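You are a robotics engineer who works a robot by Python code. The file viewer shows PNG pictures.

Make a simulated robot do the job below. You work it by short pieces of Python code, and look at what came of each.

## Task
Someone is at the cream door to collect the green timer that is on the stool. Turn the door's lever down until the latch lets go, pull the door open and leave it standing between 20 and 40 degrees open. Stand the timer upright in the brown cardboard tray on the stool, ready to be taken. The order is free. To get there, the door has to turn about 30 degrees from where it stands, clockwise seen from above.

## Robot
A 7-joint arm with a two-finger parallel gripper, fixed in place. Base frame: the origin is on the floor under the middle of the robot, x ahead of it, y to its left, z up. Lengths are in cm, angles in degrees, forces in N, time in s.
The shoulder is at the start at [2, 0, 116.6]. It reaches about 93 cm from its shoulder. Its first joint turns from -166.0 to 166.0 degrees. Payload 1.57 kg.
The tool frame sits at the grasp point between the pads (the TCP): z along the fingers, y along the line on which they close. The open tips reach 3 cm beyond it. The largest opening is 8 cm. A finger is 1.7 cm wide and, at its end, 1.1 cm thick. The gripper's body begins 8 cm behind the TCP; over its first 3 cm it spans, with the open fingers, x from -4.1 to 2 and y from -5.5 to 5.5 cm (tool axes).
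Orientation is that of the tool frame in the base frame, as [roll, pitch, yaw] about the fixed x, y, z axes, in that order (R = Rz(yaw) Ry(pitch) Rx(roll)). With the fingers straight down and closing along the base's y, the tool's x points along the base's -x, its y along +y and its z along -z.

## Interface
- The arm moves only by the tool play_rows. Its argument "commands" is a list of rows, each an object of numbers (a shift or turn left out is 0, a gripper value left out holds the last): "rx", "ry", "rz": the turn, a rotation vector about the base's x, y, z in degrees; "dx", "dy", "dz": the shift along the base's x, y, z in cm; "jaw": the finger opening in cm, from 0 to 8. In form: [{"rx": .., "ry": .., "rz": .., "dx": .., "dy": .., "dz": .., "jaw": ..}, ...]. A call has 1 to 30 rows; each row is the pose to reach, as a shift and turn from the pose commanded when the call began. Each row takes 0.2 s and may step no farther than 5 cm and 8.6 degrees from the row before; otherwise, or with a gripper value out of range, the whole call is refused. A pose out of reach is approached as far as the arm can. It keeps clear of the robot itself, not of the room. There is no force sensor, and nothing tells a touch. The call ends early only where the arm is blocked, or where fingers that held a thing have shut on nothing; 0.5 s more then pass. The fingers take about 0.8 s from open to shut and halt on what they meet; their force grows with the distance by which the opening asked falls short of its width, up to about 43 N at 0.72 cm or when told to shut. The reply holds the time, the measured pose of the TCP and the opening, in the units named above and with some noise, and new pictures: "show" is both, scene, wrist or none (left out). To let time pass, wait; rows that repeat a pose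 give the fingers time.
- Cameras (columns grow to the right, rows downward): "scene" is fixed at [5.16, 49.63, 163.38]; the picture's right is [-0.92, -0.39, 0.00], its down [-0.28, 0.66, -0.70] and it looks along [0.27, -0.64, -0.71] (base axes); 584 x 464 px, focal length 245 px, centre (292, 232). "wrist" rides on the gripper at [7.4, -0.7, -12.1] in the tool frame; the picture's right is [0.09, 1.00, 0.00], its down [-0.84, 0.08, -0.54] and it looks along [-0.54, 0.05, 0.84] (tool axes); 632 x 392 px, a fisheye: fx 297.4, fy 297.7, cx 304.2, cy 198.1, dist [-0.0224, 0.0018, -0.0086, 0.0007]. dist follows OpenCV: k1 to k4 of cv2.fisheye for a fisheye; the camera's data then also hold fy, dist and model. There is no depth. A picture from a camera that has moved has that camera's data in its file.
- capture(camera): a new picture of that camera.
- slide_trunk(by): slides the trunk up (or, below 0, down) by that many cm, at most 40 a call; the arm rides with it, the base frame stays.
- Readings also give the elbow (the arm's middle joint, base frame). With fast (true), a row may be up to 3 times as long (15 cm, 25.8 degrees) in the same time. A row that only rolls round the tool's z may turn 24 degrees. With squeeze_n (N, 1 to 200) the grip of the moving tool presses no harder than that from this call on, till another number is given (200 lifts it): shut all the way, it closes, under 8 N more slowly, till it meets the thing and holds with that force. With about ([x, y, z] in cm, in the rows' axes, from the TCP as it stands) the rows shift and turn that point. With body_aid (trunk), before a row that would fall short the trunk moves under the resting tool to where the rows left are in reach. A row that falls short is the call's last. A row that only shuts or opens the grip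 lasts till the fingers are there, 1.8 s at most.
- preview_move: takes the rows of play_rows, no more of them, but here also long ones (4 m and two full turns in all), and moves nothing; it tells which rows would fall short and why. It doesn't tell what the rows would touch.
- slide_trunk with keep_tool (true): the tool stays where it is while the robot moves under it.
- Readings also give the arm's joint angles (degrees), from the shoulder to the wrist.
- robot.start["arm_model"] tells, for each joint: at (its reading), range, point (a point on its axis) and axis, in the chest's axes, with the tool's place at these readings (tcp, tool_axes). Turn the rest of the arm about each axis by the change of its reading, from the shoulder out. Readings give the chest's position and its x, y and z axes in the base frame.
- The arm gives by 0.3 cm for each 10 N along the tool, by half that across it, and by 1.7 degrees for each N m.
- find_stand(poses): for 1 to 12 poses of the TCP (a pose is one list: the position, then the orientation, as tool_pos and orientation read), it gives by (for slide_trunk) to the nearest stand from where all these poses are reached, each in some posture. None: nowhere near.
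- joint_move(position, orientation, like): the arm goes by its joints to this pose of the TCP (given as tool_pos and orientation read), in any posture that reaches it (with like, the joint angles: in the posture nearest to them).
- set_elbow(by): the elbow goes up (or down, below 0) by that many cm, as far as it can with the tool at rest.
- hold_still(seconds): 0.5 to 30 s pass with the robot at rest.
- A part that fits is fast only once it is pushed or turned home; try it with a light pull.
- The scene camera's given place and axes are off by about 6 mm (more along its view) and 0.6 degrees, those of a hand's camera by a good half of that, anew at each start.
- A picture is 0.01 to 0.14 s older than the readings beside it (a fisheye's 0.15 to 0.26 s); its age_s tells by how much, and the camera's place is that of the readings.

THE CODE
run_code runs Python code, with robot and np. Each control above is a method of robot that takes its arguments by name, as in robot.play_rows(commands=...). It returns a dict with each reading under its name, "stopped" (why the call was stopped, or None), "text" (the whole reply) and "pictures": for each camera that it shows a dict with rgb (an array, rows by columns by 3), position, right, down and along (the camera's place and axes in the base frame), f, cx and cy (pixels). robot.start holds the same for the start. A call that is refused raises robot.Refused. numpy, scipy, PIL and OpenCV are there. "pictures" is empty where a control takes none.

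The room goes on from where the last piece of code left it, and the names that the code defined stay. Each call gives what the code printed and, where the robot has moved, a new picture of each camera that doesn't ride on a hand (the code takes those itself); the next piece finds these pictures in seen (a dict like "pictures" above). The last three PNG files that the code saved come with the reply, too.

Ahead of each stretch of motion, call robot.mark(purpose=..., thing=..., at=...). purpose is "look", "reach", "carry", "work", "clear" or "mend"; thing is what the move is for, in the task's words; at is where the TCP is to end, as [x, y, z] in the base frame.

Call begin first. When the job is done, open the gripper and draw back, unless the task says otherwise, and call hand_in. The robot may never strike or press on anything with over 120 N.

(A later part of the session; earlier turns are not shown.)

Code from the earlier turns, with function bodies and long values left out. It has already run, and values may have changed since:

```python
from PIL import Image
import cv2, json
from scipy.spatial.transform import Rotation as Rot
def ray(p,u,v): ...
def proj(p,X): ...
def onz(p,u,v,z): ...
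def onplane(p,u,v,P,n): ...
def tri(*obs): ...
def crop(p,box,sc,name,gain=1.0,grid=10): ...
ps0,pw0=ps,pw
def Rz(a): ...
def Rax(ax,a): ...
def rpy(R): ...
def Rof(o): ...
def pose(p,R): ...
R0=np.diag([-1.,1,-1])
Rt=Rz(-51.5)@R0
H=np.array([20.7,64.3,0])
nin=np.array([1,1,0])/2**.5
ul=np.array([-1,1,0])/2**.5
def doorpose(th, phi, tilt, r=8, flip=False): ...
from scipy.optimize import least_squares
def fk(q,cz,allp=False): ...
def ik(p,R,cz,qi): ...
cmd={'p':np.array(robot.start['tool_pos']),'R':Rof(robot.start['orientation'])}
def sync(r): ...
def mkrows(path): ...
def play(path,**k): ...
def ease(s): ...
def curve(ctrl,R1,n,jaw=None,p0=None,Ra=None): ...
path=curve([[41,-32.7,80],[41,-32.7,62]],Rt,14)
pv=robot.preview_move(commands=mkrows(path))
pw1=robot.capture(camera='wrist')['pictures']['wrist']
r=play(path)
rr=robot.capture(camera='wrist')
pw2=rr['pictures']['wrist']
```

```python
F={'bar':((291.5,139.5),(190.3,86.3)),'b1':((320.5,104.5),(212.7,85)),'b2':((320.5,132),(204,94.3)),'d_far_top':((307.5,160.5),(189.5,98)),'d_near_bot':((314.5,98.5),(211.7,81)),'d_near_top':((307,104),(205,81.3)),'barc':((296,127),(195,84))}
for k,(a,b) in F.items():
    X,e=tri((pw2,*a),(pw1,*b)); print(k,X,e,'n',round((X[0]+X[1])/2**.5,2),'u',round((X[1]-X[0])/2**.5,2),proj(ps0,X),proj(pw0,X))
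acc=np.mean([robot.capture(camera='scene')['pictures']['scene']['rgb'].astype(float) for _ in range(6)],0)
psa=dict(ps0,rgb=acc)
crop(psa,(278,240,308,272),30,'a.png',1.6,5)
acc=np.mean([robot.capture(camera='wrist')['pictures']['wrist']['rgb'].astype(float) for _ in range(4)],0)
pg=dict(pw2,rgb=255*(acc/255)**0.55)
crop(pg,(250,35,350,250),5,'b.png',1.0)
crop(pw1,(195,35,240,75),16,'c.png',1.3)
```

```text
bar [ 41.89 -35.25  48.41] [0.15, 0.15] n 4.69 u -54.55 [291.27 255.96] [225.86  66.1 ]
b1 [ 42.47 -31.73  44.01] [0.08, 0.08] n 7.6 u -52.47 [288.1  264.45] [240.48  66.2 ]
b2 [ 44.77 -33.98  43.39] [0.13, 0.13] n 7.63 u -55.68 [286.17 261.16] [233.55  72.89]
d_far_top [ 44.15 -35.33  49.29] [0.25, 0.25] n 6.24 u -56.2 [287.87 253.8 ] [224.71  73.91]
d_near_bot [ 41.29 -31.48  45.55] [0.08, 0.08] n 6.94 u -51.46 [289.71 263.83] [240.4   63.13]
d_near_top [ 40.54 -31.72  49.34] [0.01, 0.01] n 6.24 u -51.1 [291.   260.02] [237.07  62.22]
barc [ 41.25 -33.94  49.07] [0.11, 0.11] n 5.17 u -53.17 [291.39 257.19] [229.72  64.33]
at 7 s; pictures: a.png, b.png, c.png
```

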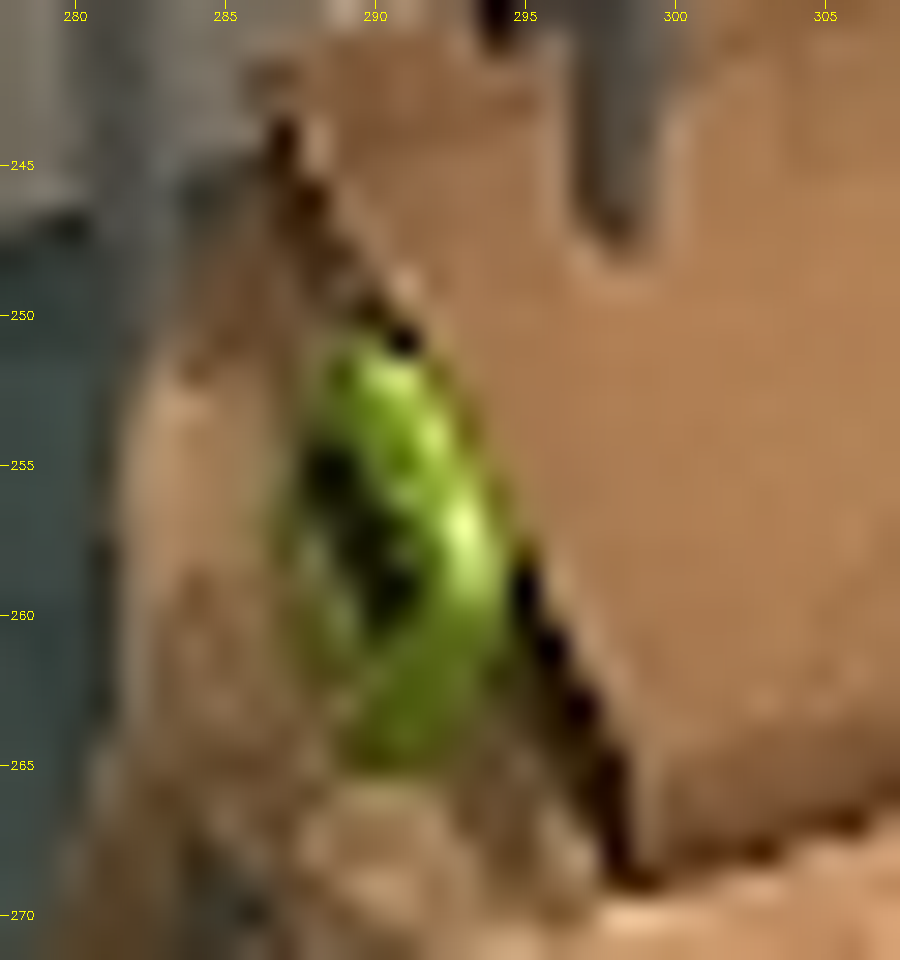

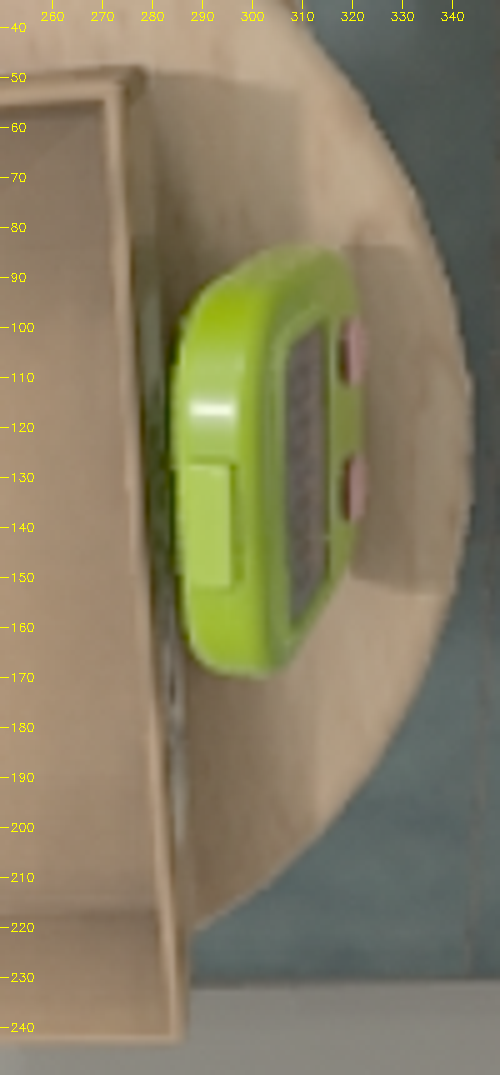

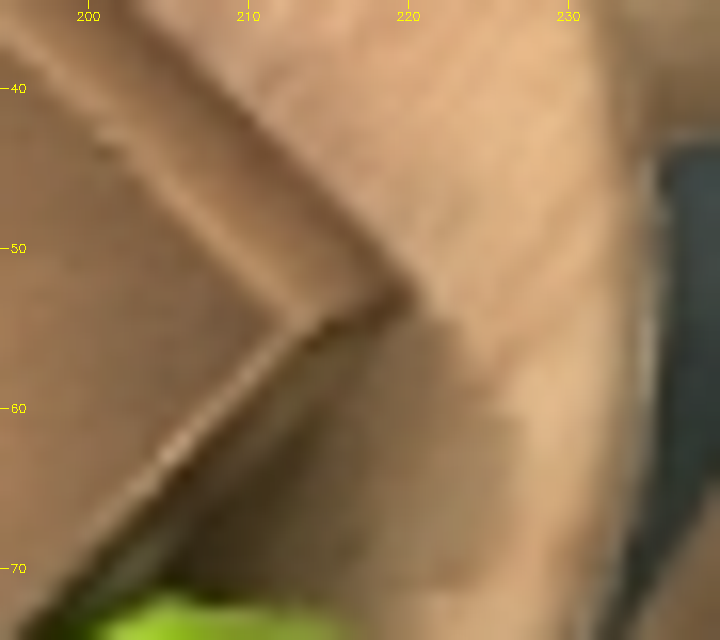

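```python
def montage(items,name,h=10,sc=12,cols=6,gain=1.4):
    tiles=[]
    for lab,p,(u,v) in items:
        im=np.clip(p['rgb']*gain,0,255).astype(np.uint8)
        M=np.array([[sc,0,h*sc-u*sc],[0,sc,h*sc-v*sc]],float)
        t=cv2.warpAffine(im,M,(2*h*sc,2*h*sc),flags=cv2.INTER_CUBIC)
        cv2.drawMarker(t,(h*sc,h*sc),(255,0,0),cv2.MARKER_CROSS,12,1)
        cv2.putText(t,f'{lab} {u:.1f},{v:.1f}',(3,14),0,0.45,(255,255,0),1); t[-2:]=0;t[:,-2:]=0; tiles.append(t)
    while len(tiles)%cols: tiles.append(tiles[0]*0)
    Image.fromarray(np.vstack([np.hstack(tiles[i:i+cols]) for i in range(0,len(tiles),cols)])).save(name)
cams={'s':ps0,'w0':pw0,'w1':pw1,'w2':pw2}
OB={'c3':{'s':(299,264.8),'w0':(243.5,44.5),'w1':(213.5,54.3),'w2':(273,52)},
'c3b':{'s':(298.7,269),'w0':(247,44),'w1':(220.5,53),'w2':(278.5,48)},
'c2':{'s':(286,241.8),'w0':(198,90.5),'w1':(154.5,122),'w2':(286,242.5)},
'far':{'s':(322,231),'w0':(146.3,39),'w1':(87,52),'w2':(104,238)},
'c4':{'s':(336,252),'w2':(56,95.5)},
'room':{'s':(205.3,269),'w0':(259.7,193.7),'w1':(250,228.5),'w2':(463,225.5)},
'frame':{'s':(217.5,331),'w0':(337.5,131.5),'w1':(345,158),'w2':(494,69)},
'plate':{'s':(166.5,243.3),'w0':(400,272.5)},
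'bar':{'w1':(190.3,86.3),'w2':(291.5,139.5),'s':(291.5,253)},
'disp':{'s':(289.5,257.3),'w0':(233.7,67.7),'w1':(200.5,89.7),'w2':(311,128)}}
montage([(k+' '+c,cams[c],uv) for k in OB for c,uv in OB[k].items()],'a.png')
```

```text
at 7 s; pictures: a.png
```

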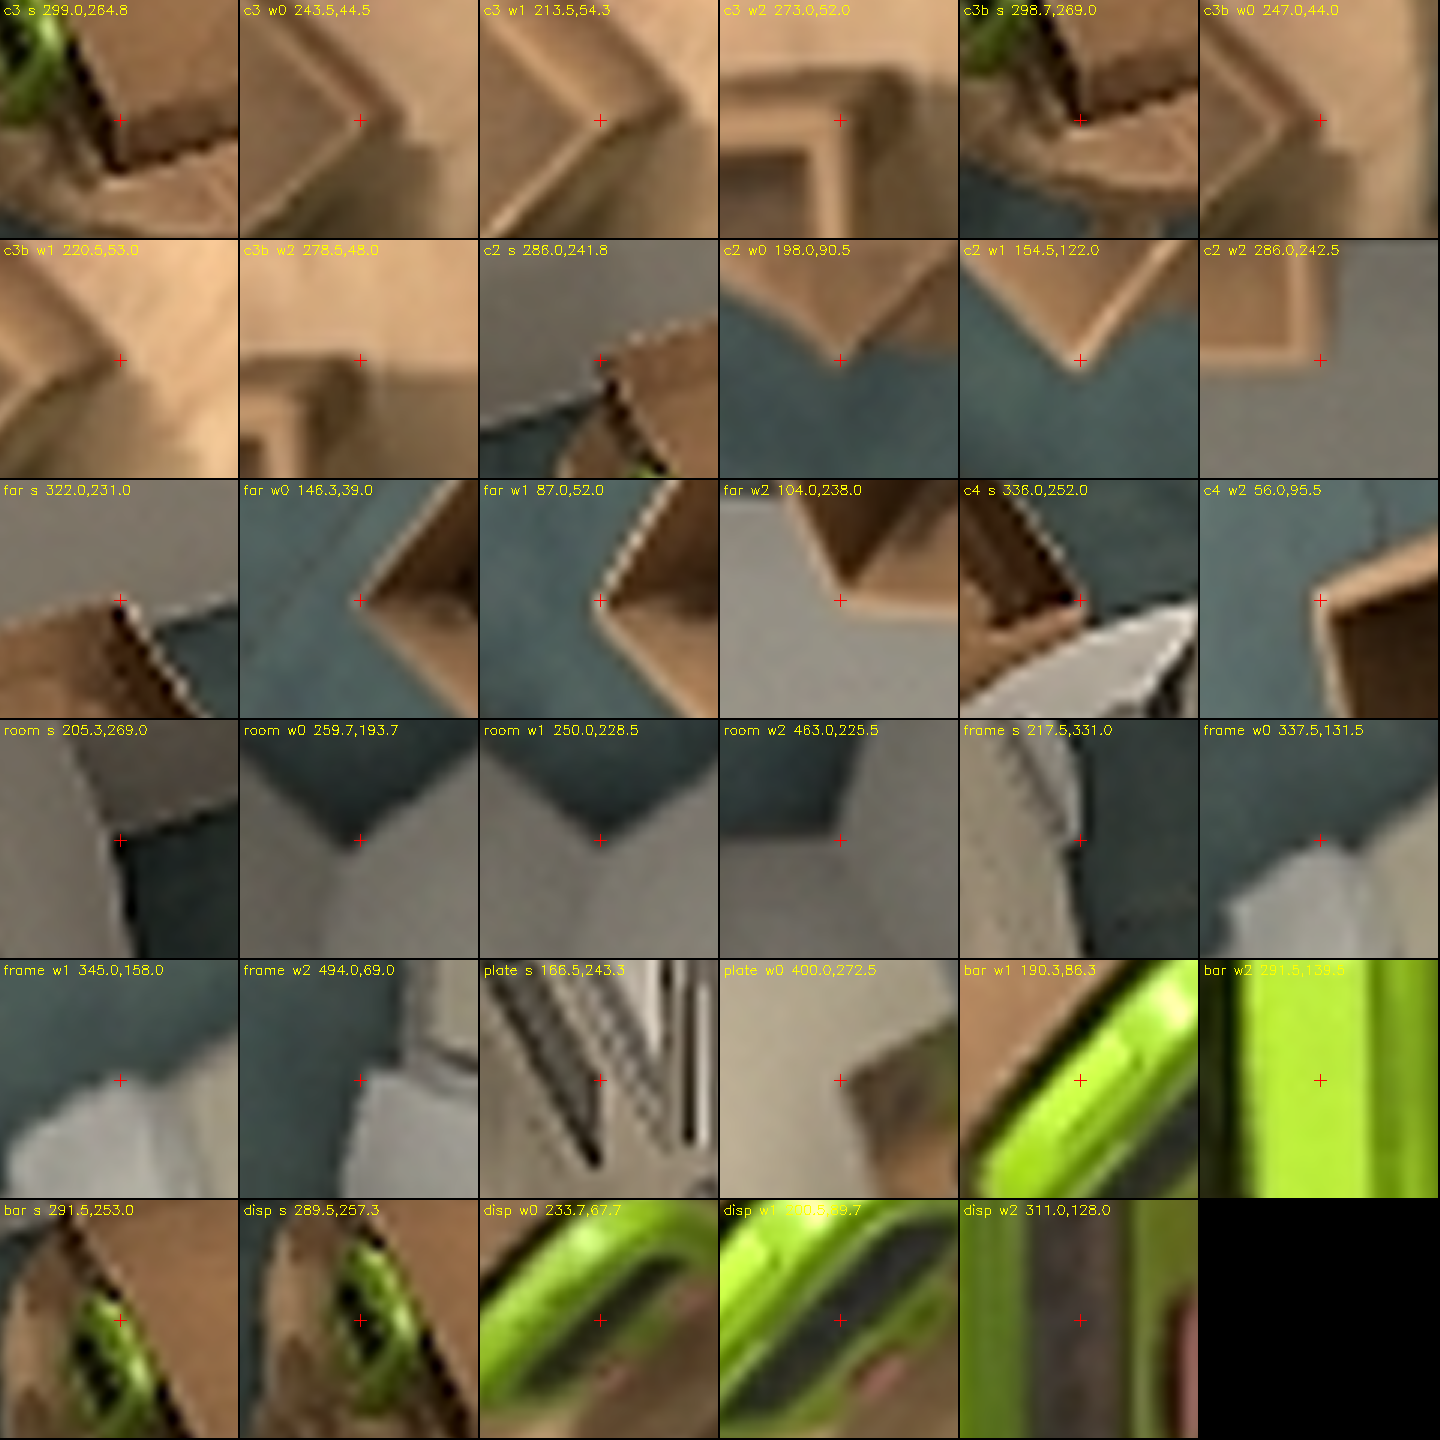

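```python
OB['c3']['w2']=(273.6,51.3); OB['c3b']['w0']=(246.6,43.8); OB['c3b']['w1']=(220,52.7);OB['c3b']['w2']=(278.3,47.6);OB['c2']['w1']=(154.4,123);OB['c2']['w2']=(286.3,243);OB['c2']['w0']=(198,91)
OB['far']['w2']=(103.5,238.8);OB['far']['w1']=(86.4,52.2);OB['far']['w0']=(146,39);OB['c4']['w2']=(55.3,95);OB['room']['w0']=(258.6,194.6);OB['room']['w1']=(250,229.3);OB['room']['w2']=(462.6,225.4);OB['room']['s']=(204.7,269)
OB['frame']['w2']=(494.7,68);OB['frame']['w1']=(344.5,157.3);OB['frame']['s']=(217.5,330.3)
del OB['bar']['s']
def adj(p,x):
    B=np.array([p['right'],p['down'],p['along']]).T; U,_,Vt=np.linalg.svd(B);B=U@Vt
    B2=B@Rot.from_rotvec(np.radians(x[3:6])).as_matrix()
    return dict(p,position=p['position']+B@x[:3],right=B2[:,0],down=B2[:,1],along=B2[:,2])
def BA(OB,cams,extra=None,verbose=True):
    names=list(OB); wc=[c for c in cams if c[0]=='w']
    X0=[tri(*[(cams[c],*uv) for c,uv in OB[k].items()])[0] for k in names]
    n0=12+6*len(wc)
    def getc(x): return {c:(adj(cams[c],x[:6]) if c[0]=='s' else adj(cams[c],x[6:12]+x[12+6*wc.index(c):18+6*wc.index(c)])) for c in cams}
    def f(x):
        C=getc(x);X=dict(zip(names,x[n0:].reshape(-1,3)));res=[x[:6]/[.4,.4,.7,.4,.4,.4],x[6:12]/[.25,.25,.35,.25,.25,.25],x[12:n0]/np.tile([.06,.06,.06,.1,.1,.1],len(wc))]
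        for k in names:
            for c,uv in OB[k].items(): res.append((proj(C[c],X[k])-uv)/0.5)
        if extra: res.append(np.array(extra(X,C)))
        return np.concatenate(res)
    s=least_squares(f,np.r_[np.zeros(n0),np.ravel(X0)],loss='soft_l1',f_scale=2); x=s.x
    C=getc(x);X=dict(zip(names,x[n0:].reshape(-1,3))); sd=np.sqrt(np.diag(np.linalg.inv(s.jac.T@s.jac)))[n0:].reshape(-1,3)
    print('cost',s.cost,x[:6],x[6:12])
    if verbose:
        for i,k in enumerate(names): print(k,X[k],'sd',sd[i],{c:round(float(np.linalg.norm(proj(C[c],X[k])-uv)),1) for c,uv in OB[k].items()})
    return C,X,x
def ex(X,C): return [X['room'][2]/.1,X['frame'][2]/.1,(X['c3'][2]-X['c2'][2])/.1,(X['far'][2]-X['c2'][2])/.1,(X['c4'][2]-X['c2'][2])/.1]
C,X,xb=BA(OB,cams,ex)
for k,(a,b) in F.items():
    Y,e=tri((C['w2'],*a),(C['w1'],*b)); print(k,Y,e)
```

```text
cost 11.076543982897972 [-0.04  0.14  0.45  0.09 -0.02 -0.3 ] [-0.12 -0.14 -0.26 -0.1  -0.11  0.03]
c3 [ 35.12 -30.18  49.79] sd [0.17 0.17 0.36] {'s': 0.4, 'w0': 0.4, 'w1': 0.6, 'w2': 0.4}
c3b [ 35.11 -30.11  45.62] sd [0.18 0.18 0.52] {'s': 0.3, 'w0': 0.2, 'w1': 0.1, 'w2': 0.1}
c2 [ 49.12 -43.97  49.8 ] sd [0.22 0.23 0.35] {'s': 0.7, 'w0': 0.4, 'w1': 0.6, 'w2': 0.5}
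far [ 31.73 -61.47  49.82] sd [0.22 0.3  0.36] {'s': 0.4, 'w0': 0.2, 'w1': 0.3, 'w2': 0.2}
c4 [ 17.9  -47.59  49.82] sd [0.24 0.27 0.36] {'s': 0.5, 'w2': 0.1}
room [116.64 -30.88   0.  ] sd [0.49 0.43 0.1 ] {'s': 0.2, 'w0': 0.4, 'w1': 0.1, 'w2': 0.2}
frame [77.02  6.68  0.01] sd [0.35 0.33 0.1 ] {'s': 0.5, 'w0': 0.2, 'w1': 0.8, 'w2': 0.5}
plate [73.74 11.08 93.1 ] sd [0.39 0.31 0.41] {'s': 0.2, 'w0': 0.1}
bar [ 40.92 -34.12  52.14] sd [0.46 0.61 1.78] {'w1': 0.3, 'w2': 0.1}
disp [ 42.01 -32.93  49.69] sd [0.24 0.24 0.69] {'s': 0.3, 'w0': 0.1, 'w1': 0.5, 'w2': 0.2}
bar [ 40.88 -34.09  52.21] [0.04, 0.04]
b1 [ 41.84 -31.37  46.27] [0.02, 0.02]
b2 [ 44.06 -33.56  45.49] [0.01, 0.01]
d_far_top [ 43.73 -35.17  50.18] [0.07, 0.07]
d_near_bot [ 40.69 -31.1   47.86] [0.0, 0.0]
d_near_top [ 39.9  -31.22  51.83] [0.06, 0.06]
barc [ 40.38 -33.02  52.44] [0.02, 0.02]
at 7 s; pictures: none, as the robot has not moved
```

```python
def nu(P): return np.array([(P[0]+P[1])/2**.5,(P[1]-P[0])/2**.5,P[2]])
def xy(n,u,z): return np.array([(n-u)/2**.5,(n+u)/2**.5,z])
for lab,uv,z in [('dtop near',(307,104),51.2),('dtop far',(307.5,160.5),51.2),('dbot near',(314.5,98.5),48.3),('dbot far',(315,148),48.3),('b1',(320.5,104.5),46.8),('b2',(320.5,132),46.8),('back top',(284.5,112),52.4),('back top',(286,155),52.4),('far side',(300,169.7),51.3),('near side',(310,83.7),47),('near side up',(300,86),50.5),('front bottom',(321.5,118),46)]:
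    print(lab,nu(onz(C['w2'],*uv,z)))
for lab,uv,z in [('far',(183,98.5),51.3),('near',(216.5,75),47)]: print(lab,nu(onz(C['w1'],*uv,z)))
for k in ('c3','c2','far','c4','disp','bar'): print(k,nu(X[k]))
```

```text
dtop near [  6.1  -50.42  51.2 ]
dtop far [  6.05 -55.39  51.2 ]
dbot near [  6.77 -50.66  48.3 ]
dbot far [  6.78 -55.47  48.3 ]
b1 [  7.37 -51.61  46.8 ]
b2 [  7.36 -54.4   46.8 ]
back top [  4.39 -50.7   52.4 ]
back top [  4.33 -54.29  52.4 ]
far side [  5.39 -56.21  51.3 ]
near side [  6.41 -49.54  47.  ]
near side up [  5.57 -49.07  50.5 ]
front bottom [  7.5  -53.21  46.  ]
far [  5.25 -56.26  51.3 ]
near [  6.53 -49.46  47.  ]
c3 [  3.49 -46.17  49.79]
c2 [  3.64 -65.82  49.8 ]
far [-21.03 -65.9   49.82]
c4 [-20.99 -46.31  49.82]
disp [  6.42 -52.99  49.69]
bar [  4.81 -53.06  52.14]
at 7 s; pictures: none, as the robot has not moved
```

```python
Rg=Rz(-135)@R0
robot.mark(purpose='reach',thing='green timer',at=[float(v) for v in xy(5.6,-53,50.8)])
path=curve([xy(5.6,-53,58)],Rg,16)
print(robot.preview_move(commands=mkrows(path))['text'])
r=play(path)
pw3=robot.capture(camera='wrist')['pictures']['wrist']
Image.fromarray(pw3['rgb']).resize((1264,784),Image.LANCZOS).save('w.png')
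crop(pw3,(220,70,400,200),7,'a.png',1.4)
```

```text
every row is in reach
time_s: 10.7
tool_pos: [41.54, -33.5, 57.77]
orientation: [179.8, 0.0, 44.9]
finger_gap: 7.98
joint angles: [17.7, 56.1, -31.9, 95.5, 42.0, 41.0, 63.9]
elbow: [31.44, -11.32, 104.28]
joints allow a turn about the tool's z of: [120.0, -310.0]
trunk travel left (down, up): [-4.6, 43.4]
chest position: [-0.02, -0.0, 86.57]
chest axes: [[1.0, 0.0, 0.0], [0.0, 1.0, 0.0], [0.0, 0.0, 1.0]]
at 11 s; pictures: scene, w.png, a.png
```

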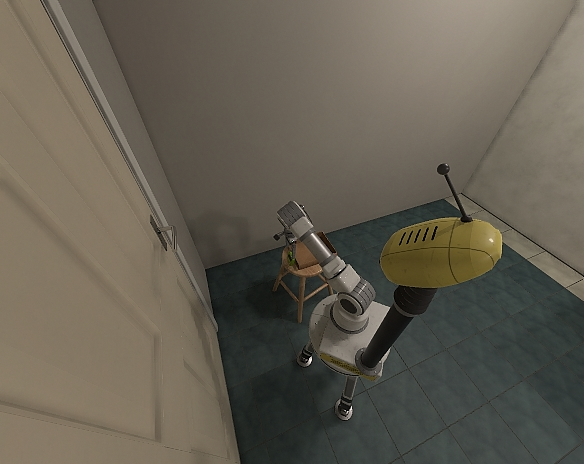

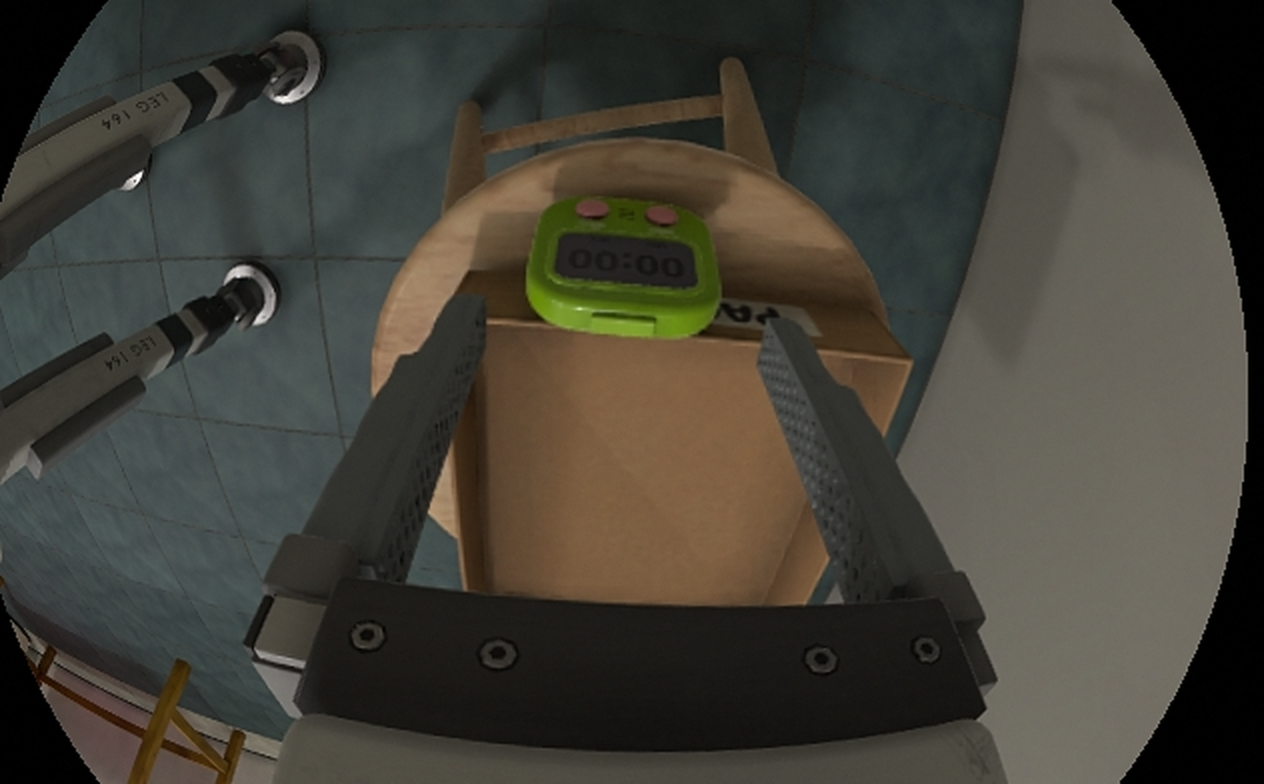

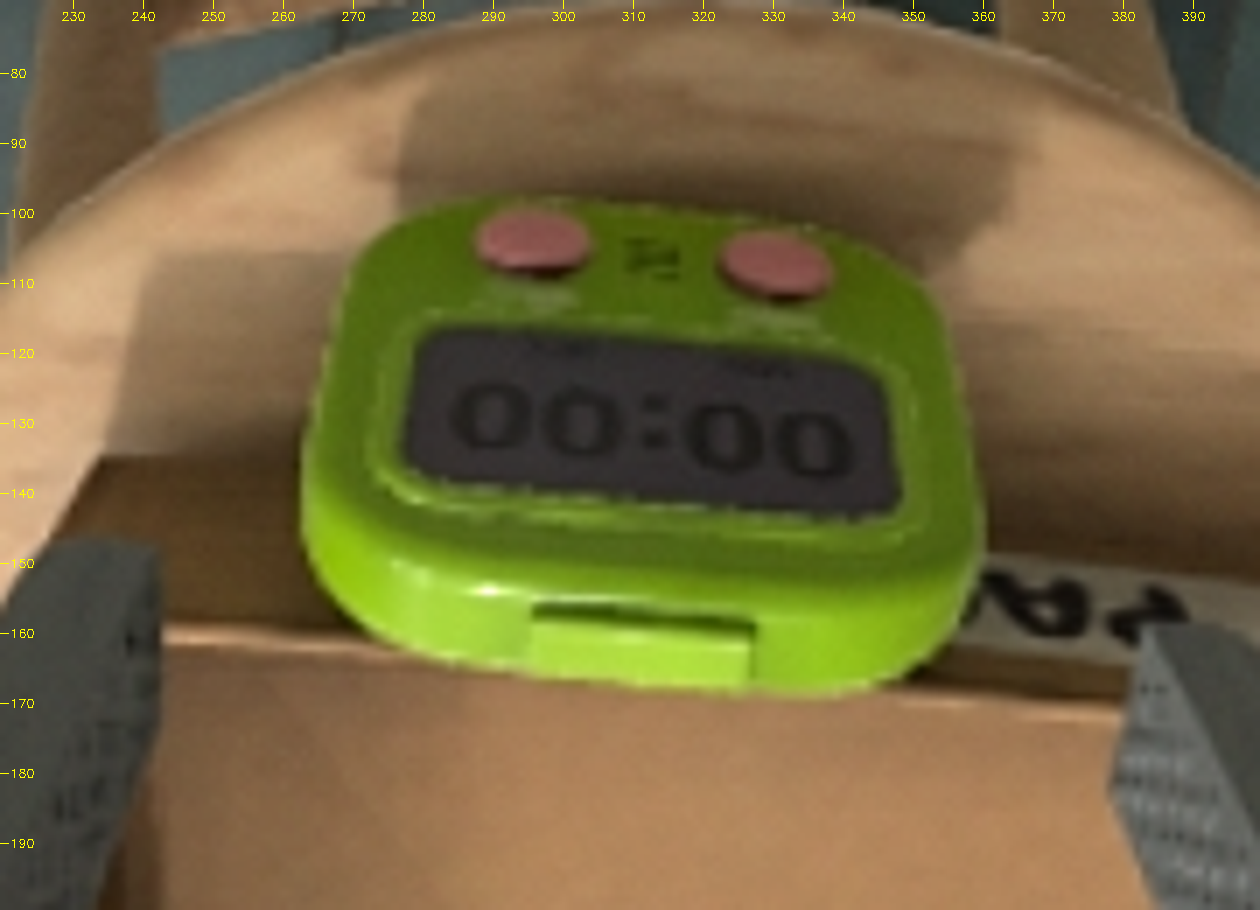

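```python
cams['w3']=pw3
OB['bar']['w3']=(311,162.5); OB['disp']['w3']=(313,129)
OB['b1']={'w1':(212.7,85),'w2':(320.8,104.5),'w3':(295.7,103.8)}
OB['b2']={'w1':(204,94.3),'w2':(320.8,132),'w3':(330.5,107.2)}
OB['barc']={'w2':(295.5,127.3),'w3':(295.3,157.8)}
OB['barc2']={'w2':(295.5,151.7),'w3':(327,161)}
OB['c3b']['w3']=(234,134.7); OB['c2']['w3']=(456,179)
C,X,xb=BA(OB,cams,ex)
for k in ('c3','c3b','c2','disp','bar','barc','barc2','b1','b2'): print(k,nu(X[k]))
print('sides',nu(onz(C['w3'],262.5,140,51)),nu(onz(C['w3'],360.3,147,51)))
zt=r['tool_pos'][2]-3
print('tips',[nu(onz(C['w3'],*uv,zt)) for uv in [(242.5,148),(242.5,170),(382.5,158.7),(378,181.5)]],nu(r['tool_pos']))
print('front bottom',nu(onz(C['w3'],313,98.7,X['c3b'][2]+.3)),'back top',nu(onz(C['w3'],335,169,X['bar'][2]-.4)))
```

```text
cost 21.003068332049747 [-0.08  0.11  0.48  0.12  0.13 -0.21] [-0.42 -0.11 -0.27  0.   -0.21  0.16]
c3 [ 34.93 -30.45  49.84] sd [0.09 0.08 0.33] {'s': 0.5, 'w0': 0.5, 'w1': 0.6, 'w2': 0.4}
c3b [ 34.95 -30.49  44.72] sd [0.09 0.08 0.36] {'s': 0.8, 'w0': 0.4, 'w1': 0.8, 'w2': 0.4, 'w3': 0.6}
c2 [ 48.84 -44.25  49.85] sd [0.11 0.14 0.32] {'s': 0.7, 'w0': 0.5, 'w1': 0.6, 'w2': 0.4, 'w3': 0.2}
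far [ 31.44 -61.71  49.86] sd [0.15 0.22 0.33] {'s': 0.5, 'w0': 0.2, 'w1': 0.2, 'w2': 0.1}
c4 [ 17.67 -47.8   49.86] sd [0.19 0.21 0.33] {'s': 0.4, 'w2': 0.1}
room [116.28 -31.41   0.  ] sd [0.42 0.36 0.1 ] {'s': 0.2, 'w0': 0.4, 'w1': 0.2, 'w2': 0.3}
frame [76.85  6.25  0.  ] sd [0.32 0.24 0.1 ] {'s': 0.6, 'w0': 0.1, 'w1': 0.9, 'w2': 0.5}
plate [73.84 10.7  92.95] sd [0.38 0.25 0.39] {'s': 0.1, 'w0': 0.0}
bar [ 40.72 -34.4   52.14] sd [0.08 0.08 0.32] {'w1': 0.3, 'w2': 0.3, 'w3': 0.3}
disp [ 41.83 -33.29  49.67] sd [0.08 0.08 0.34] {'s': 0.1, 'w0': 0.3, 'w1': 0.6, 'w2': 0.6, 'w3': 0.6}
b1 [ 41.55 -31.6   46.73] sd [0.08 0.08 0.36] {'w1': 0.2, 'w2': 0.2, 'w3': 0.2}
b2 [ 43.53 -33.59  46.73] sd [0.08 0.09 0.37] {'w1': 0.6, 'w2': 0.2, 'w3': 0.4}
barc [ 40.21 -33.37  52.36] sd [0.08 0.08 0.32] {'w2': 0.2, 'w3': 0.2}
barc2 [ 41.65 -34.93  52.27] sd [0.08 0.08 0.32] {'w2': 0.1, 'w3': 0.1}
c3 [  3.17 -46.23  49.84]
c3b [  3.15 -46.27  44.72]
c2 [  3.25 -65.83  49.85]
disp [  6.04 -53.12  49.67]
bar [  4.47 -53.12  52.14]
barc [  4.84 -52.04  52.36]
barc2 [  4.75 -54.15  52.27]
b1 [  7.04 -51.72  46.73]
b2 [  7.03 -54.53  46.73]
sides [  5.39 -49.67  51.  ] [  5.49 -56.51  51.  ]
tips [array([  6.35, -48.97,  54.77]), array([  4.94, -48.96,  54.77]), array([  6.42, -57.04,  54.77]), array([  4.89, -57.09,  54.77])] [  5.69 -53.06  57.77]
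front bottom [  7.17 -53.16  45.02] back top [  3.95 -54.84  51.74]
at 11 s; pictures: none, as the robot has not moved
```

```python
G=xy(5.4,-53.05,50.1)
robot.mark(purpose='reach',thing='green timer',at=[float(v) for v in G])
path=curve([G],Rg,7)+[(G,Rg,None),(G,Rg,0)]
r=play(path,squeeze_n=20)
pw4=robot.capture(camera='wrist')['pictures']['wrist']
Image.fromarray(pw4['rgb']).resize((1264,784),Image.LANCZOS).save('w.png')
print(nu(r['tool_pos']))
```

```text
time_s: 13.5
tool_pos: [41.41, -33.73, 50.0]
orientation: [179.8, -0.1, 45.0]
finger_gap: 7.05
joint angles: [21.6, 65.2, -26.8, 91.4, 45.8, 34.8, 61.2]
elbow: [33.09, -14.05, 98.9]
joints allow a turn about the tool's z of: [120.0, -310.0]
trunk travel left (down, up): [-4.6, 43.4]
chest position: [-0.02, -0.0, 86.57]
chest axes: [[1.0, 0.0, 0.0], [0.0, 1.0, 0.0], [0.0, 0.0, 1.0]]
[  5.43 -53.13  50.  ]
at 14 s; pictures: scene, w.png
```

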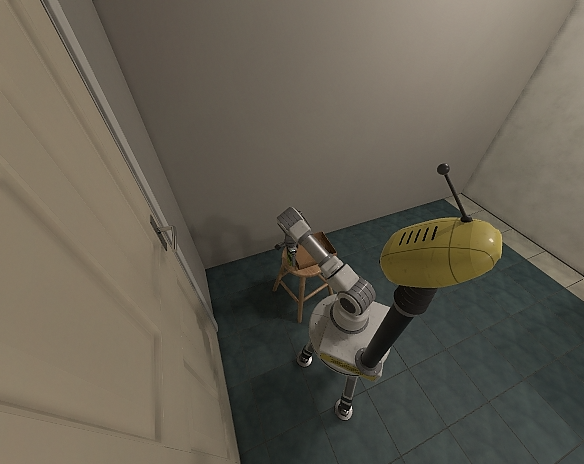

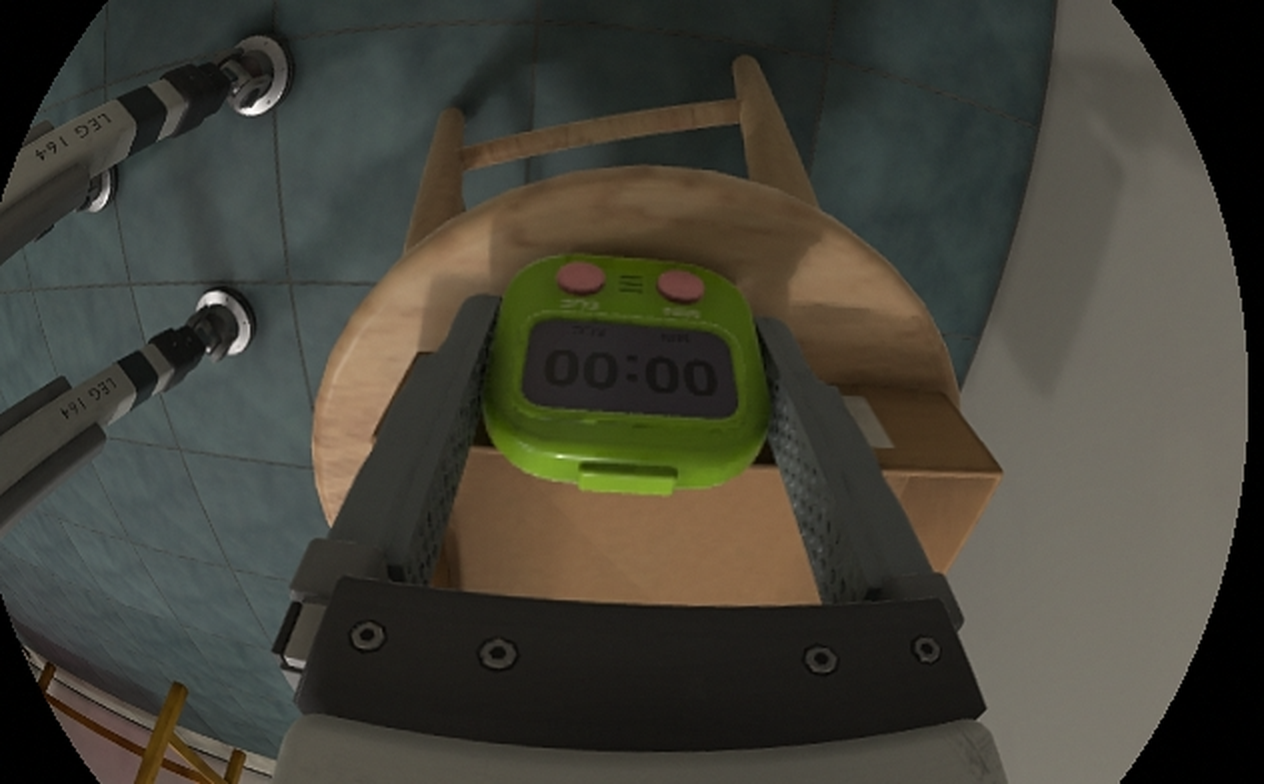

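```python
def polypath(pts,R,n,jaw=None,rad=3.0):
    # rounded polyline, eased along its length
    pts=[np.array(p,float) for p in pts]; D=[pts[0]]
    for a,b,c in zip(pts,pts[1:],pts[2:]):
        r1=min(rad,np.linalg.norm(b-a)/2); r2=min(rad,np.linalg.norm(c-b)/2)
        A=b+(a-b)/np.linalg.norm(a-b)*r1; B=b+(c-b)/np.linalg.norm(c-b)*r2
        D+=[(1-t)**2*A+2*t*(1-t)*b+t*t*B for t in np.linspace(0,1,12)]
    D=np.array(D+[pts[-1]]); L=np.r_[0,np.cumsum(np.linalg.norm(np.diff(D,axis=0),axis=1))]
    return [(np.array([np.interp(ease(i/n)*L[-1],L,D[:,k]) for k in range(3)]),R,jaw) for i in range(1,n+1)]
PL=xy(-7,-55.3,50.3)
robot.mark(purpose='carry',thing='green timer',at=[float(v) for v in PL])
path=polypath([G,xy(5.7,-53.05,59.5),xy(-7,-55.3,59.5),PL+[0,0,1.3]],Rg,18)
print(robot.preview_move(commands=mkrows(path))['text'])
r=play(path)
pw5=robot.capture(camera='wrist')['pictures']['wrist']
Image.fromarray(pw5['rgb']).resize((1264,784),Image.LANCZOS).save('w.png')
print(nu(r['tool_pos']))
```

```text
every row is in reach
time_s: 17.4
tool_pos: [34.13, -43.99, 51.46]
orientation: [179.9, 0.0, 45.0]
finger_gap: 7.05
joint angles: [35.2, 65.9, -28.2, 85.5, 42.6, 39.6, 52.1]
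elbow: [29.2, -20.89, 98.32]
joints allow a turn about the tool's z of: [130.0, -290.0]
trunk travel left (down, up): [-4.6, 43.4]
chest position: [-0.02, -0.0, 86.57]
chest axes: [[1.0, 0.0, 0.0], [0.0, 1.0, 0.0001], [0.0, -0.0001, 1.0]]
[ -6.97 -55.24  51.46]
at 17 s; pictures: scene, w.png
```

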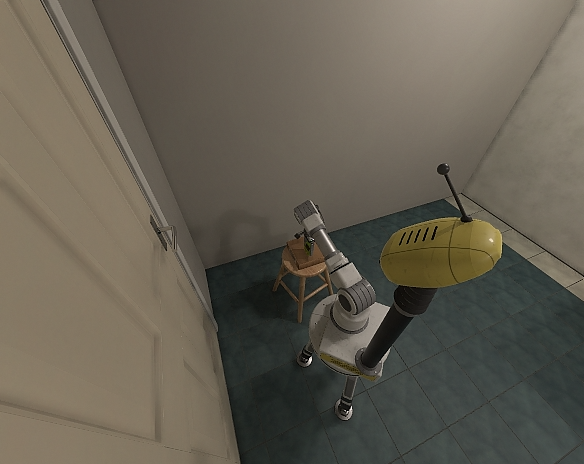

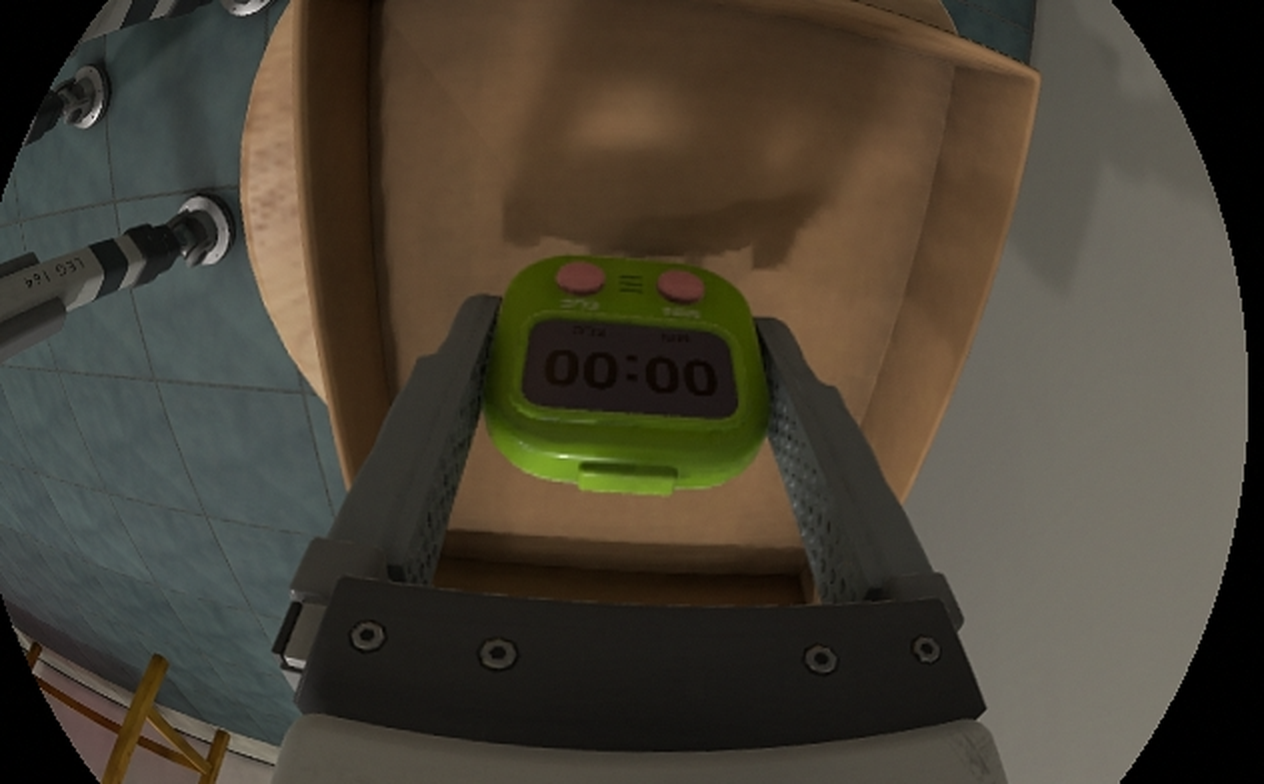

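```python
PL=xy(-7,-55.3,50.27)
r=play(curve([PL],Rg,4)); print(nu(r['tool_pos']))
pw6=robot.capture(camera='wrist')['pictures']['wrist']
Image.fromarray(pw6['rgb']).resize((1264,784),Image.LANCZOS).save('a.png')
robot.mark(purpose='clear',thing='green timer',at=[float(v) for v in PL+[0,0,10]])
r=play([(PL,Rg,8)]); print(nu(r['tool_pos']))
pw7=robot.capture(camera='wrist')['pictures']['wrist']
Image.fromarray(pw7['rgb']).resize((1264,784),Image.LANCZOS).save('w.png')
```

```text
time_s: 18.4
tool_pos: [34.33, -44.32, 50.23]
orientation: [179.9, -0.1, 45.0]
finger_gap: 7.05
joint angles: [35.8, 67.4, -27.6, 84.5, 42.9, 39.0, 52.0]
elbow: [28.79, -21.5, 97.89]
joints allow a turn about the tool's z of: [130.0, -290.0]
trunk travel left (down, up): [-4.6, 43.4]
chest position: [0.06, -0.11, 86.59]
chest axes: [[1.0, 0.0, 0.0002], [0.0, 1.0, -0.0002], [-0.0002, 0.0002, 1.0]]
[ -7.06 -55.61  50.23]
time_s: 19.0
tool_pos: [34.24, -44.26, 50.12]
orientation: [179.9, 0.0, 45.0]
finger_gap: 8.0
joint angles: [35.8, 67.7, -27.5, 84.3, 43.0, 38.8, 52.0]
elbow: [29.05, -21.27, 97.73]
joints allow a turn about the tool's z of: [130.0, -290.0]
trunk travel left (down, up): [-4.6, 43.4]
chest position: [0.07, -0.12, 86.57]
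chest axes: [[1.0, 0.0, 0.0], [0.0, 1.0, 0.0], [0.0, 0.0, 1.0]]
[ -7.09 -55.51  50.12]
at 19 s; pictures: scene, a.png, w.png
```

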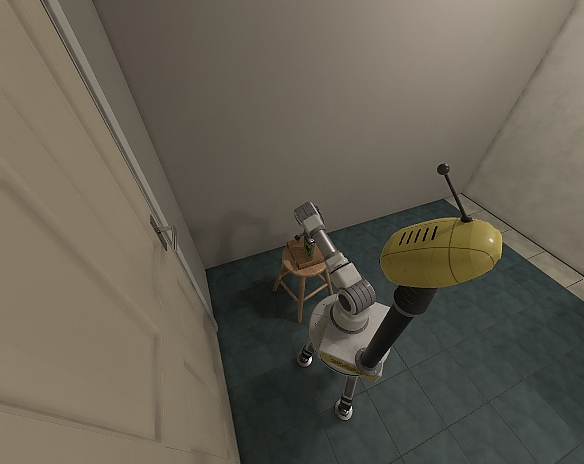

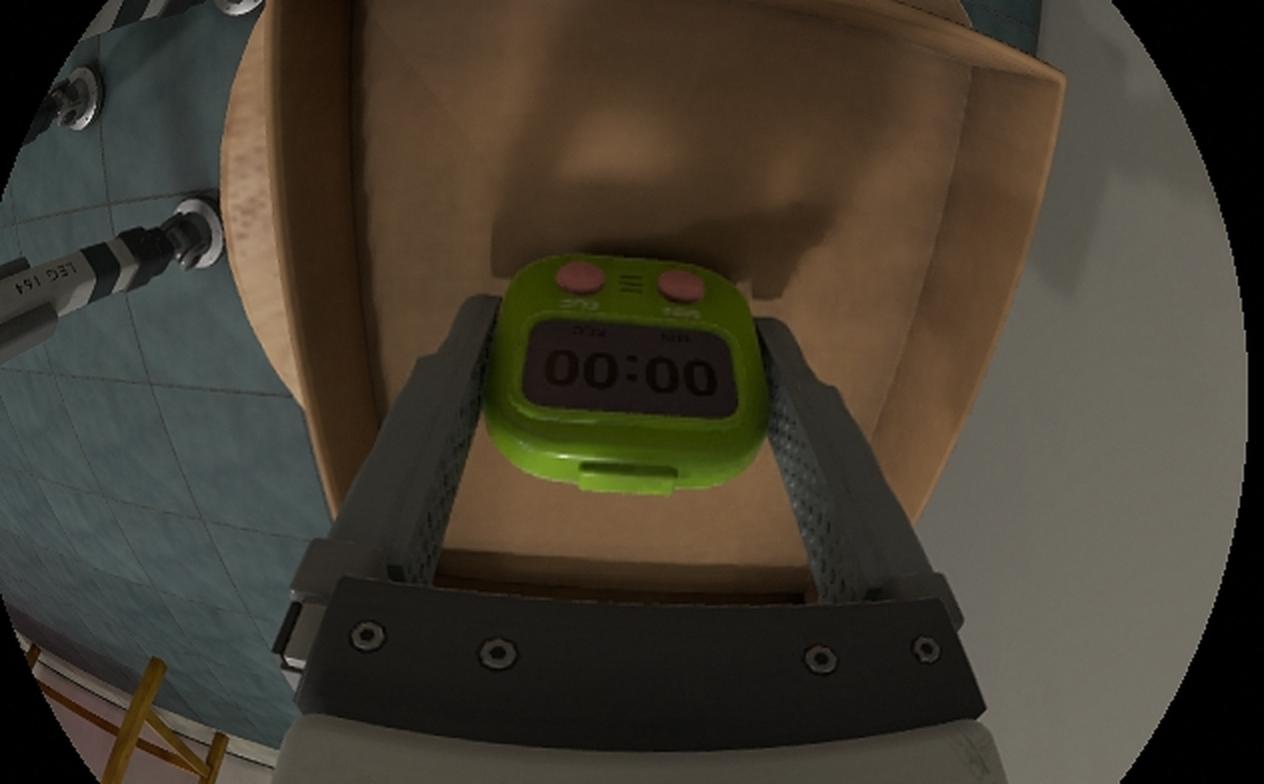

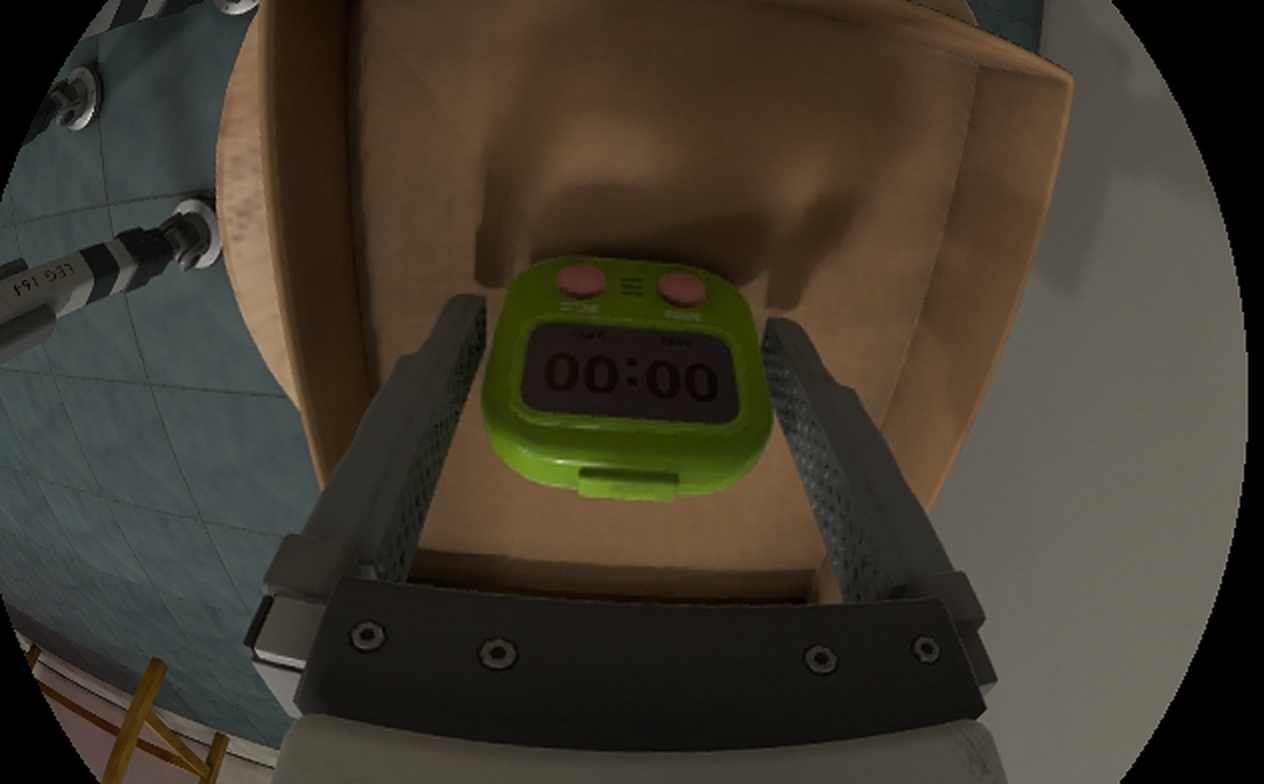

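```python
E,e=tri((C['s'],173,227.5),(C['w0'],408.5,290.5)); print('elbow',E,nu(E),e)
print('lever end',nu(onz(C['s'],174,249.5,E[2])),'root',nu(onplane(C['s'],158.5,230.5,X['plate'],nin)),'plate',nu(X['plate']))
crop(pw1,(480,30,620,110),8,'a.png',1.4)
for n_ in (59.3,59.8,60.3):
    print(n_,'hinge w0',nu(onplane(C['w0'],487,47.5,xy(n_,0,0),nin)),nu(onplane(C['w0'],499,50.5,xy(n_,0,0),nin)),'w1',nu(onplane(C['w1'],529,59.5,xy(n_,0,0),nin)),nu(onplane(C['w1'],545,64.5,xy(n_,0,0),nin)))
def doorpose(th,phi,tilt,lean=0,r=8,back=0.7):
    R=Rax(nin,lean)@Rax(ul,-tilt)@Rz(-45)@R0
    Rl=Rax(nin,-phi); p=E+Rl@(ul*r-back*R[:,2]); R=Rl@R
    Rd=Rz(-th); return H+Rd@(p-H),Rd@R
for tilt,lean in [(40,0),(40,15),(30,0),(30,15),(45,20)]:
    q=np.array([0,20,0,80,20,50,40.]); print(tilt,lean)
    for i,(th,phi) in enumerate([(0,f) for f in range(0,50,5)]+[(5,f) for f in range(45,-5,-5)]+[(t,0) for t in np.linspace(7.5,30,10)]):
        q,e=ik(*doorpose(th,phi,tilt,lean),86.57,q)
        if i in(0,9,10,19,29): print('  ',th,phi,q.round(0),round(e,2))
```

```text
elbow [ 68.89   8.69 101.86] [ 54.86 -42.57 101.86] [0.29, 0.29]
lever end [ 54.94 -31.24 101.86] root [ 59.78 -43.49 100.99] plate [ 59.78 -44.65  92.95]
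59.3 hinge w0 [59.3  29.51 20.53] [59.3  29.5  29.93] w1 [59.3  29.48 19.71] [59.3  29.67 28.56]
59.8 hinge w0 [59.8  30.14 19.35] [59.8  30.12 28.85] w1 [59.8  30.1  18.83] [59.8  30.29 27.76]
60.3 hinge w0 [60.3  30.76 18.16] [60.3  30.75 27.76] w1 [60.3  30.72 17.94] [60.3  30.92 26.97]
40 0
   0 0 [-1. 22.  5. 72. 27. 57. 41.] 0.0
   0 45 [-34.  16. -23. 101. -12.   8.  54.] 0.0
   5 45 [-58.  11. -50. 111. -21.   6.  65.] 0.0
   5 0 [-23.  14. -26.  85.  38.  56.  34.] 0.0
   30.0 0 [ -8. -36. -11. 128.   7.  49.  69.] 0.0
40 15
   0 0 [ 4. 28.  8. 64. 35. 68. 45.] 0.0
   0 45 [-11.  17.  -1.  93.   8.  22.  38.] 0.0
   5 45 [-13.   9.  -5. 104.   4.  19.  44.] 0.0
   5 0 [ 3. 18.  1. 80. 40. 65. 41.] 0.0
   30.0 0 [ 15. -30.  -6. 126.  35.  61.  48.] 0.0
30 0
   0 0 [-6. 27.  2. 60. 18. 69. 49.] 0.0
   0 45 [-35.  19. -22.  94. -32.  22.  75.] 0.0
   5 45 [-42.  11. -28. 104. -44.  24.  88.] 0.0
   5 0 [-12.  17. -11.  75.  23.  65.  46.] 0.0
   30.0 0 [ -4. -29.  -8. 121.   6.  60.  70.] 0.0
30 15
   0 0 [-0. 35.  5. 49. 27. 82. 53.] 0.0
   0 45 [-19.  20.  -7.  86.  -7.  34.  54.] 0.0
   5 45 [-21.  12. -10.  97. -12.  31.  61.] 0.0
   5 0 [-0. 23. -1. 68. 31. 76. 49.] 0.0
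   30.0 0 [ 10. -25.  -8. 119.  26.  68.  56.] 0.0
45 20
   0 0 [ 7. 27. 10. 68. 42. 66. 42.] 0.0
   0 45 [-2. 17.  7. 94. 25. 22. 23.] 0.0
   5 45 [ -0.   9.   6. 105.  26.  19.  24.] 0.0
   5 0 [10. 17.  6. 83. 46. 63. 38.] 0.0
   30.0 0 [ 23. -30.  -5. 130.  45.  62.  40.] 0.0
at 19 s; pictures: a.png
```

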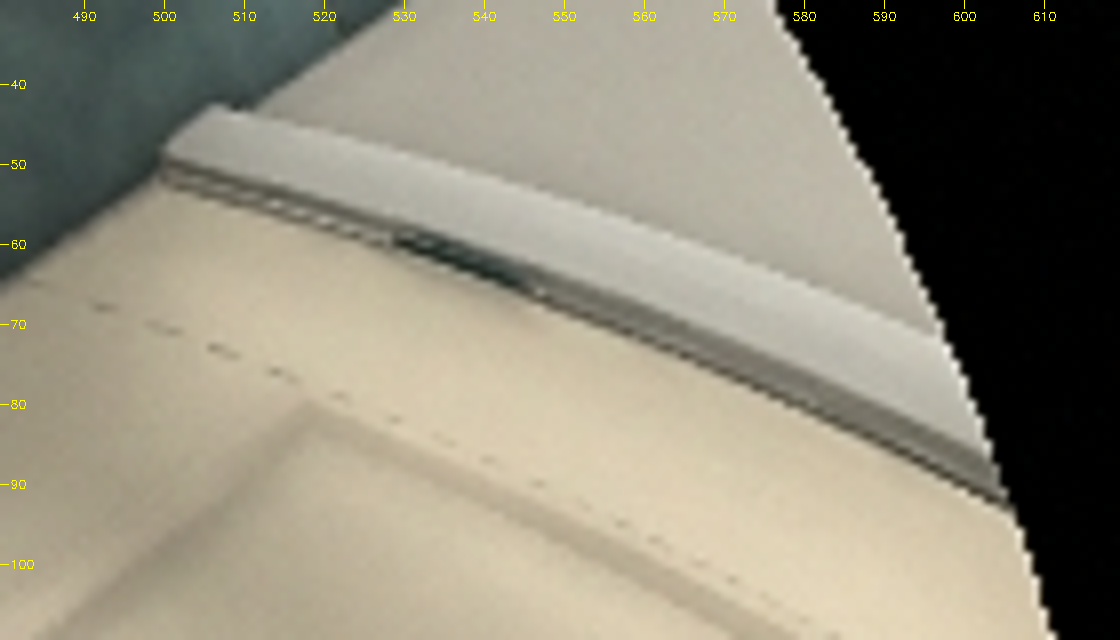

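```python
H=xy(59.6,30,0)
def doorpose(th,phi,tilt=40,lean=15,r=8,back=0.7):
    R=Rax(ul,-tilt)@Rax(nin,lean)@Rz(-45)@R0
    Rl=Rax(nin,-phi); p=E+Rl@(ul*r-back*R[:,2]); R=Rl@R
    Rd=Rz(-th); return H+Rd@(p-H),Rd@R
q=np.array([0,20,0,80,20,50,40.])
for i,(th,phi) in enumerate([(0,f) for f in range(0,50,5)]+[(5,f) for f in range(45,-5,-5)]+[(t,0) for t in np.linspace(7.5,30,10)]):
    q,e=ik(*doorpose(th,phi),86.57,q)
    if i in(0,9,10,19,29): print('  ',th,phi,q.round(0),round(e,2))
Pp,Rp=doorpose(0,0,back=9.5); print(Pp,nu(Pp),Rp, Rp[:,1]@ul)
ctrl=[PL+[0,0,7],PL+[0,0,30],np.array([48,-10,112.]),Pp]
D=[PL+[0,0,z] for z in np.linspace(0,7,8)[:-1]]
for s in np.linspace(0,1,200):
    Q=list(ctrl)
    while len(Q)>1: Q=[a*(1-s)+b*s for a,b in zip(Q,Q[1:])]
    D.append(Q[0])
D=np.array(D); L=np.r_[0,np.cumsum(np.linalg.norm(np.diff(D,axis=0),axis=1))]
v=np.minimum(1,np.minimum(np.arange(1,31)/7,(np.arange(30,0,-1)-.5)/5)); S=np.cumsum(v)/v.sum()*L[-1]; print(L[-1],np.diff(S).max())
rv=Rot.from_matrix(Rp@Rg.T).as_rotvec(); path=[]
for s in S:
    f=max(0,(s-8)/(L[-1]-8))
    path.append((np.array([np.interp(s,L,D[:,k]) for k in range(3)]),Rot.from_rotvec(rv*f).as_matrix()@Rg,8 if f<.6 else 5))
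pv=robot.preview_move(commands=mkrows(path))['text']; print(pv)
if 'every row is in reach' in pv:
    robot.mark(purpose='reach',thing="door's lever",at=[float(v) for v in doorpose(0,0)[0]])
    r=play(path)
    pw8=robot.capture(camera='wrist')['pictures']['wrist']
    Image.fromarray(pw8['rgb']).resize((1264,784),Image.LANCZOS).save('w.png')
```

```text
0 0 [ 6. 31. 10. 60. 34. 73. 36.] 0.0
   0 45 [-8. 18.  2. 90.  8. 28. 28.] 0.0
   5 45 [ -8.  10.  -1. 101.   6.  24.  32.] 0.0
   5 0 [ 7. 20.  4. 76. 39. 69. 32.] 0.0
   30.0 0 [ 19. -27.  -5. 124.  38.  65.  34.] 0.0
[ 60.8    8.43 108.89] [ 48.96 -37.03 108.89] [[-0.8   0.54  0.26]
 [ 0.57  0.54  0.62]
 [ 0.2   0.64 -0.74]] -2.2057606028435916e-16
91.70564872305546 3.7430877029818674
every row is in reach
time_s: 25.3
tool_pos: [60.89, 8.28, 108.8]
orientation: [139.1, -11.4, 144.7]
finger_gap: 4.89
joint angles: [4.2, 29.0, -3.7, 51.3, 42.2, 87.2, 34.9]
elbow: [22.33, -1.38, 116.5]
joints allow a turn about the tool's z of: [140.0, -210.0]
trunk travel left (down, up): [-4.6, 43.4]
chest position: [0.01, 0.01, 86.48]
chest axes: [[1.0, 0.0, 0.0], [0.0, 1.0, -0.0001], [0.0, 0.0001, 1.0]]
at 25 s; pictures: scene, w.png
```

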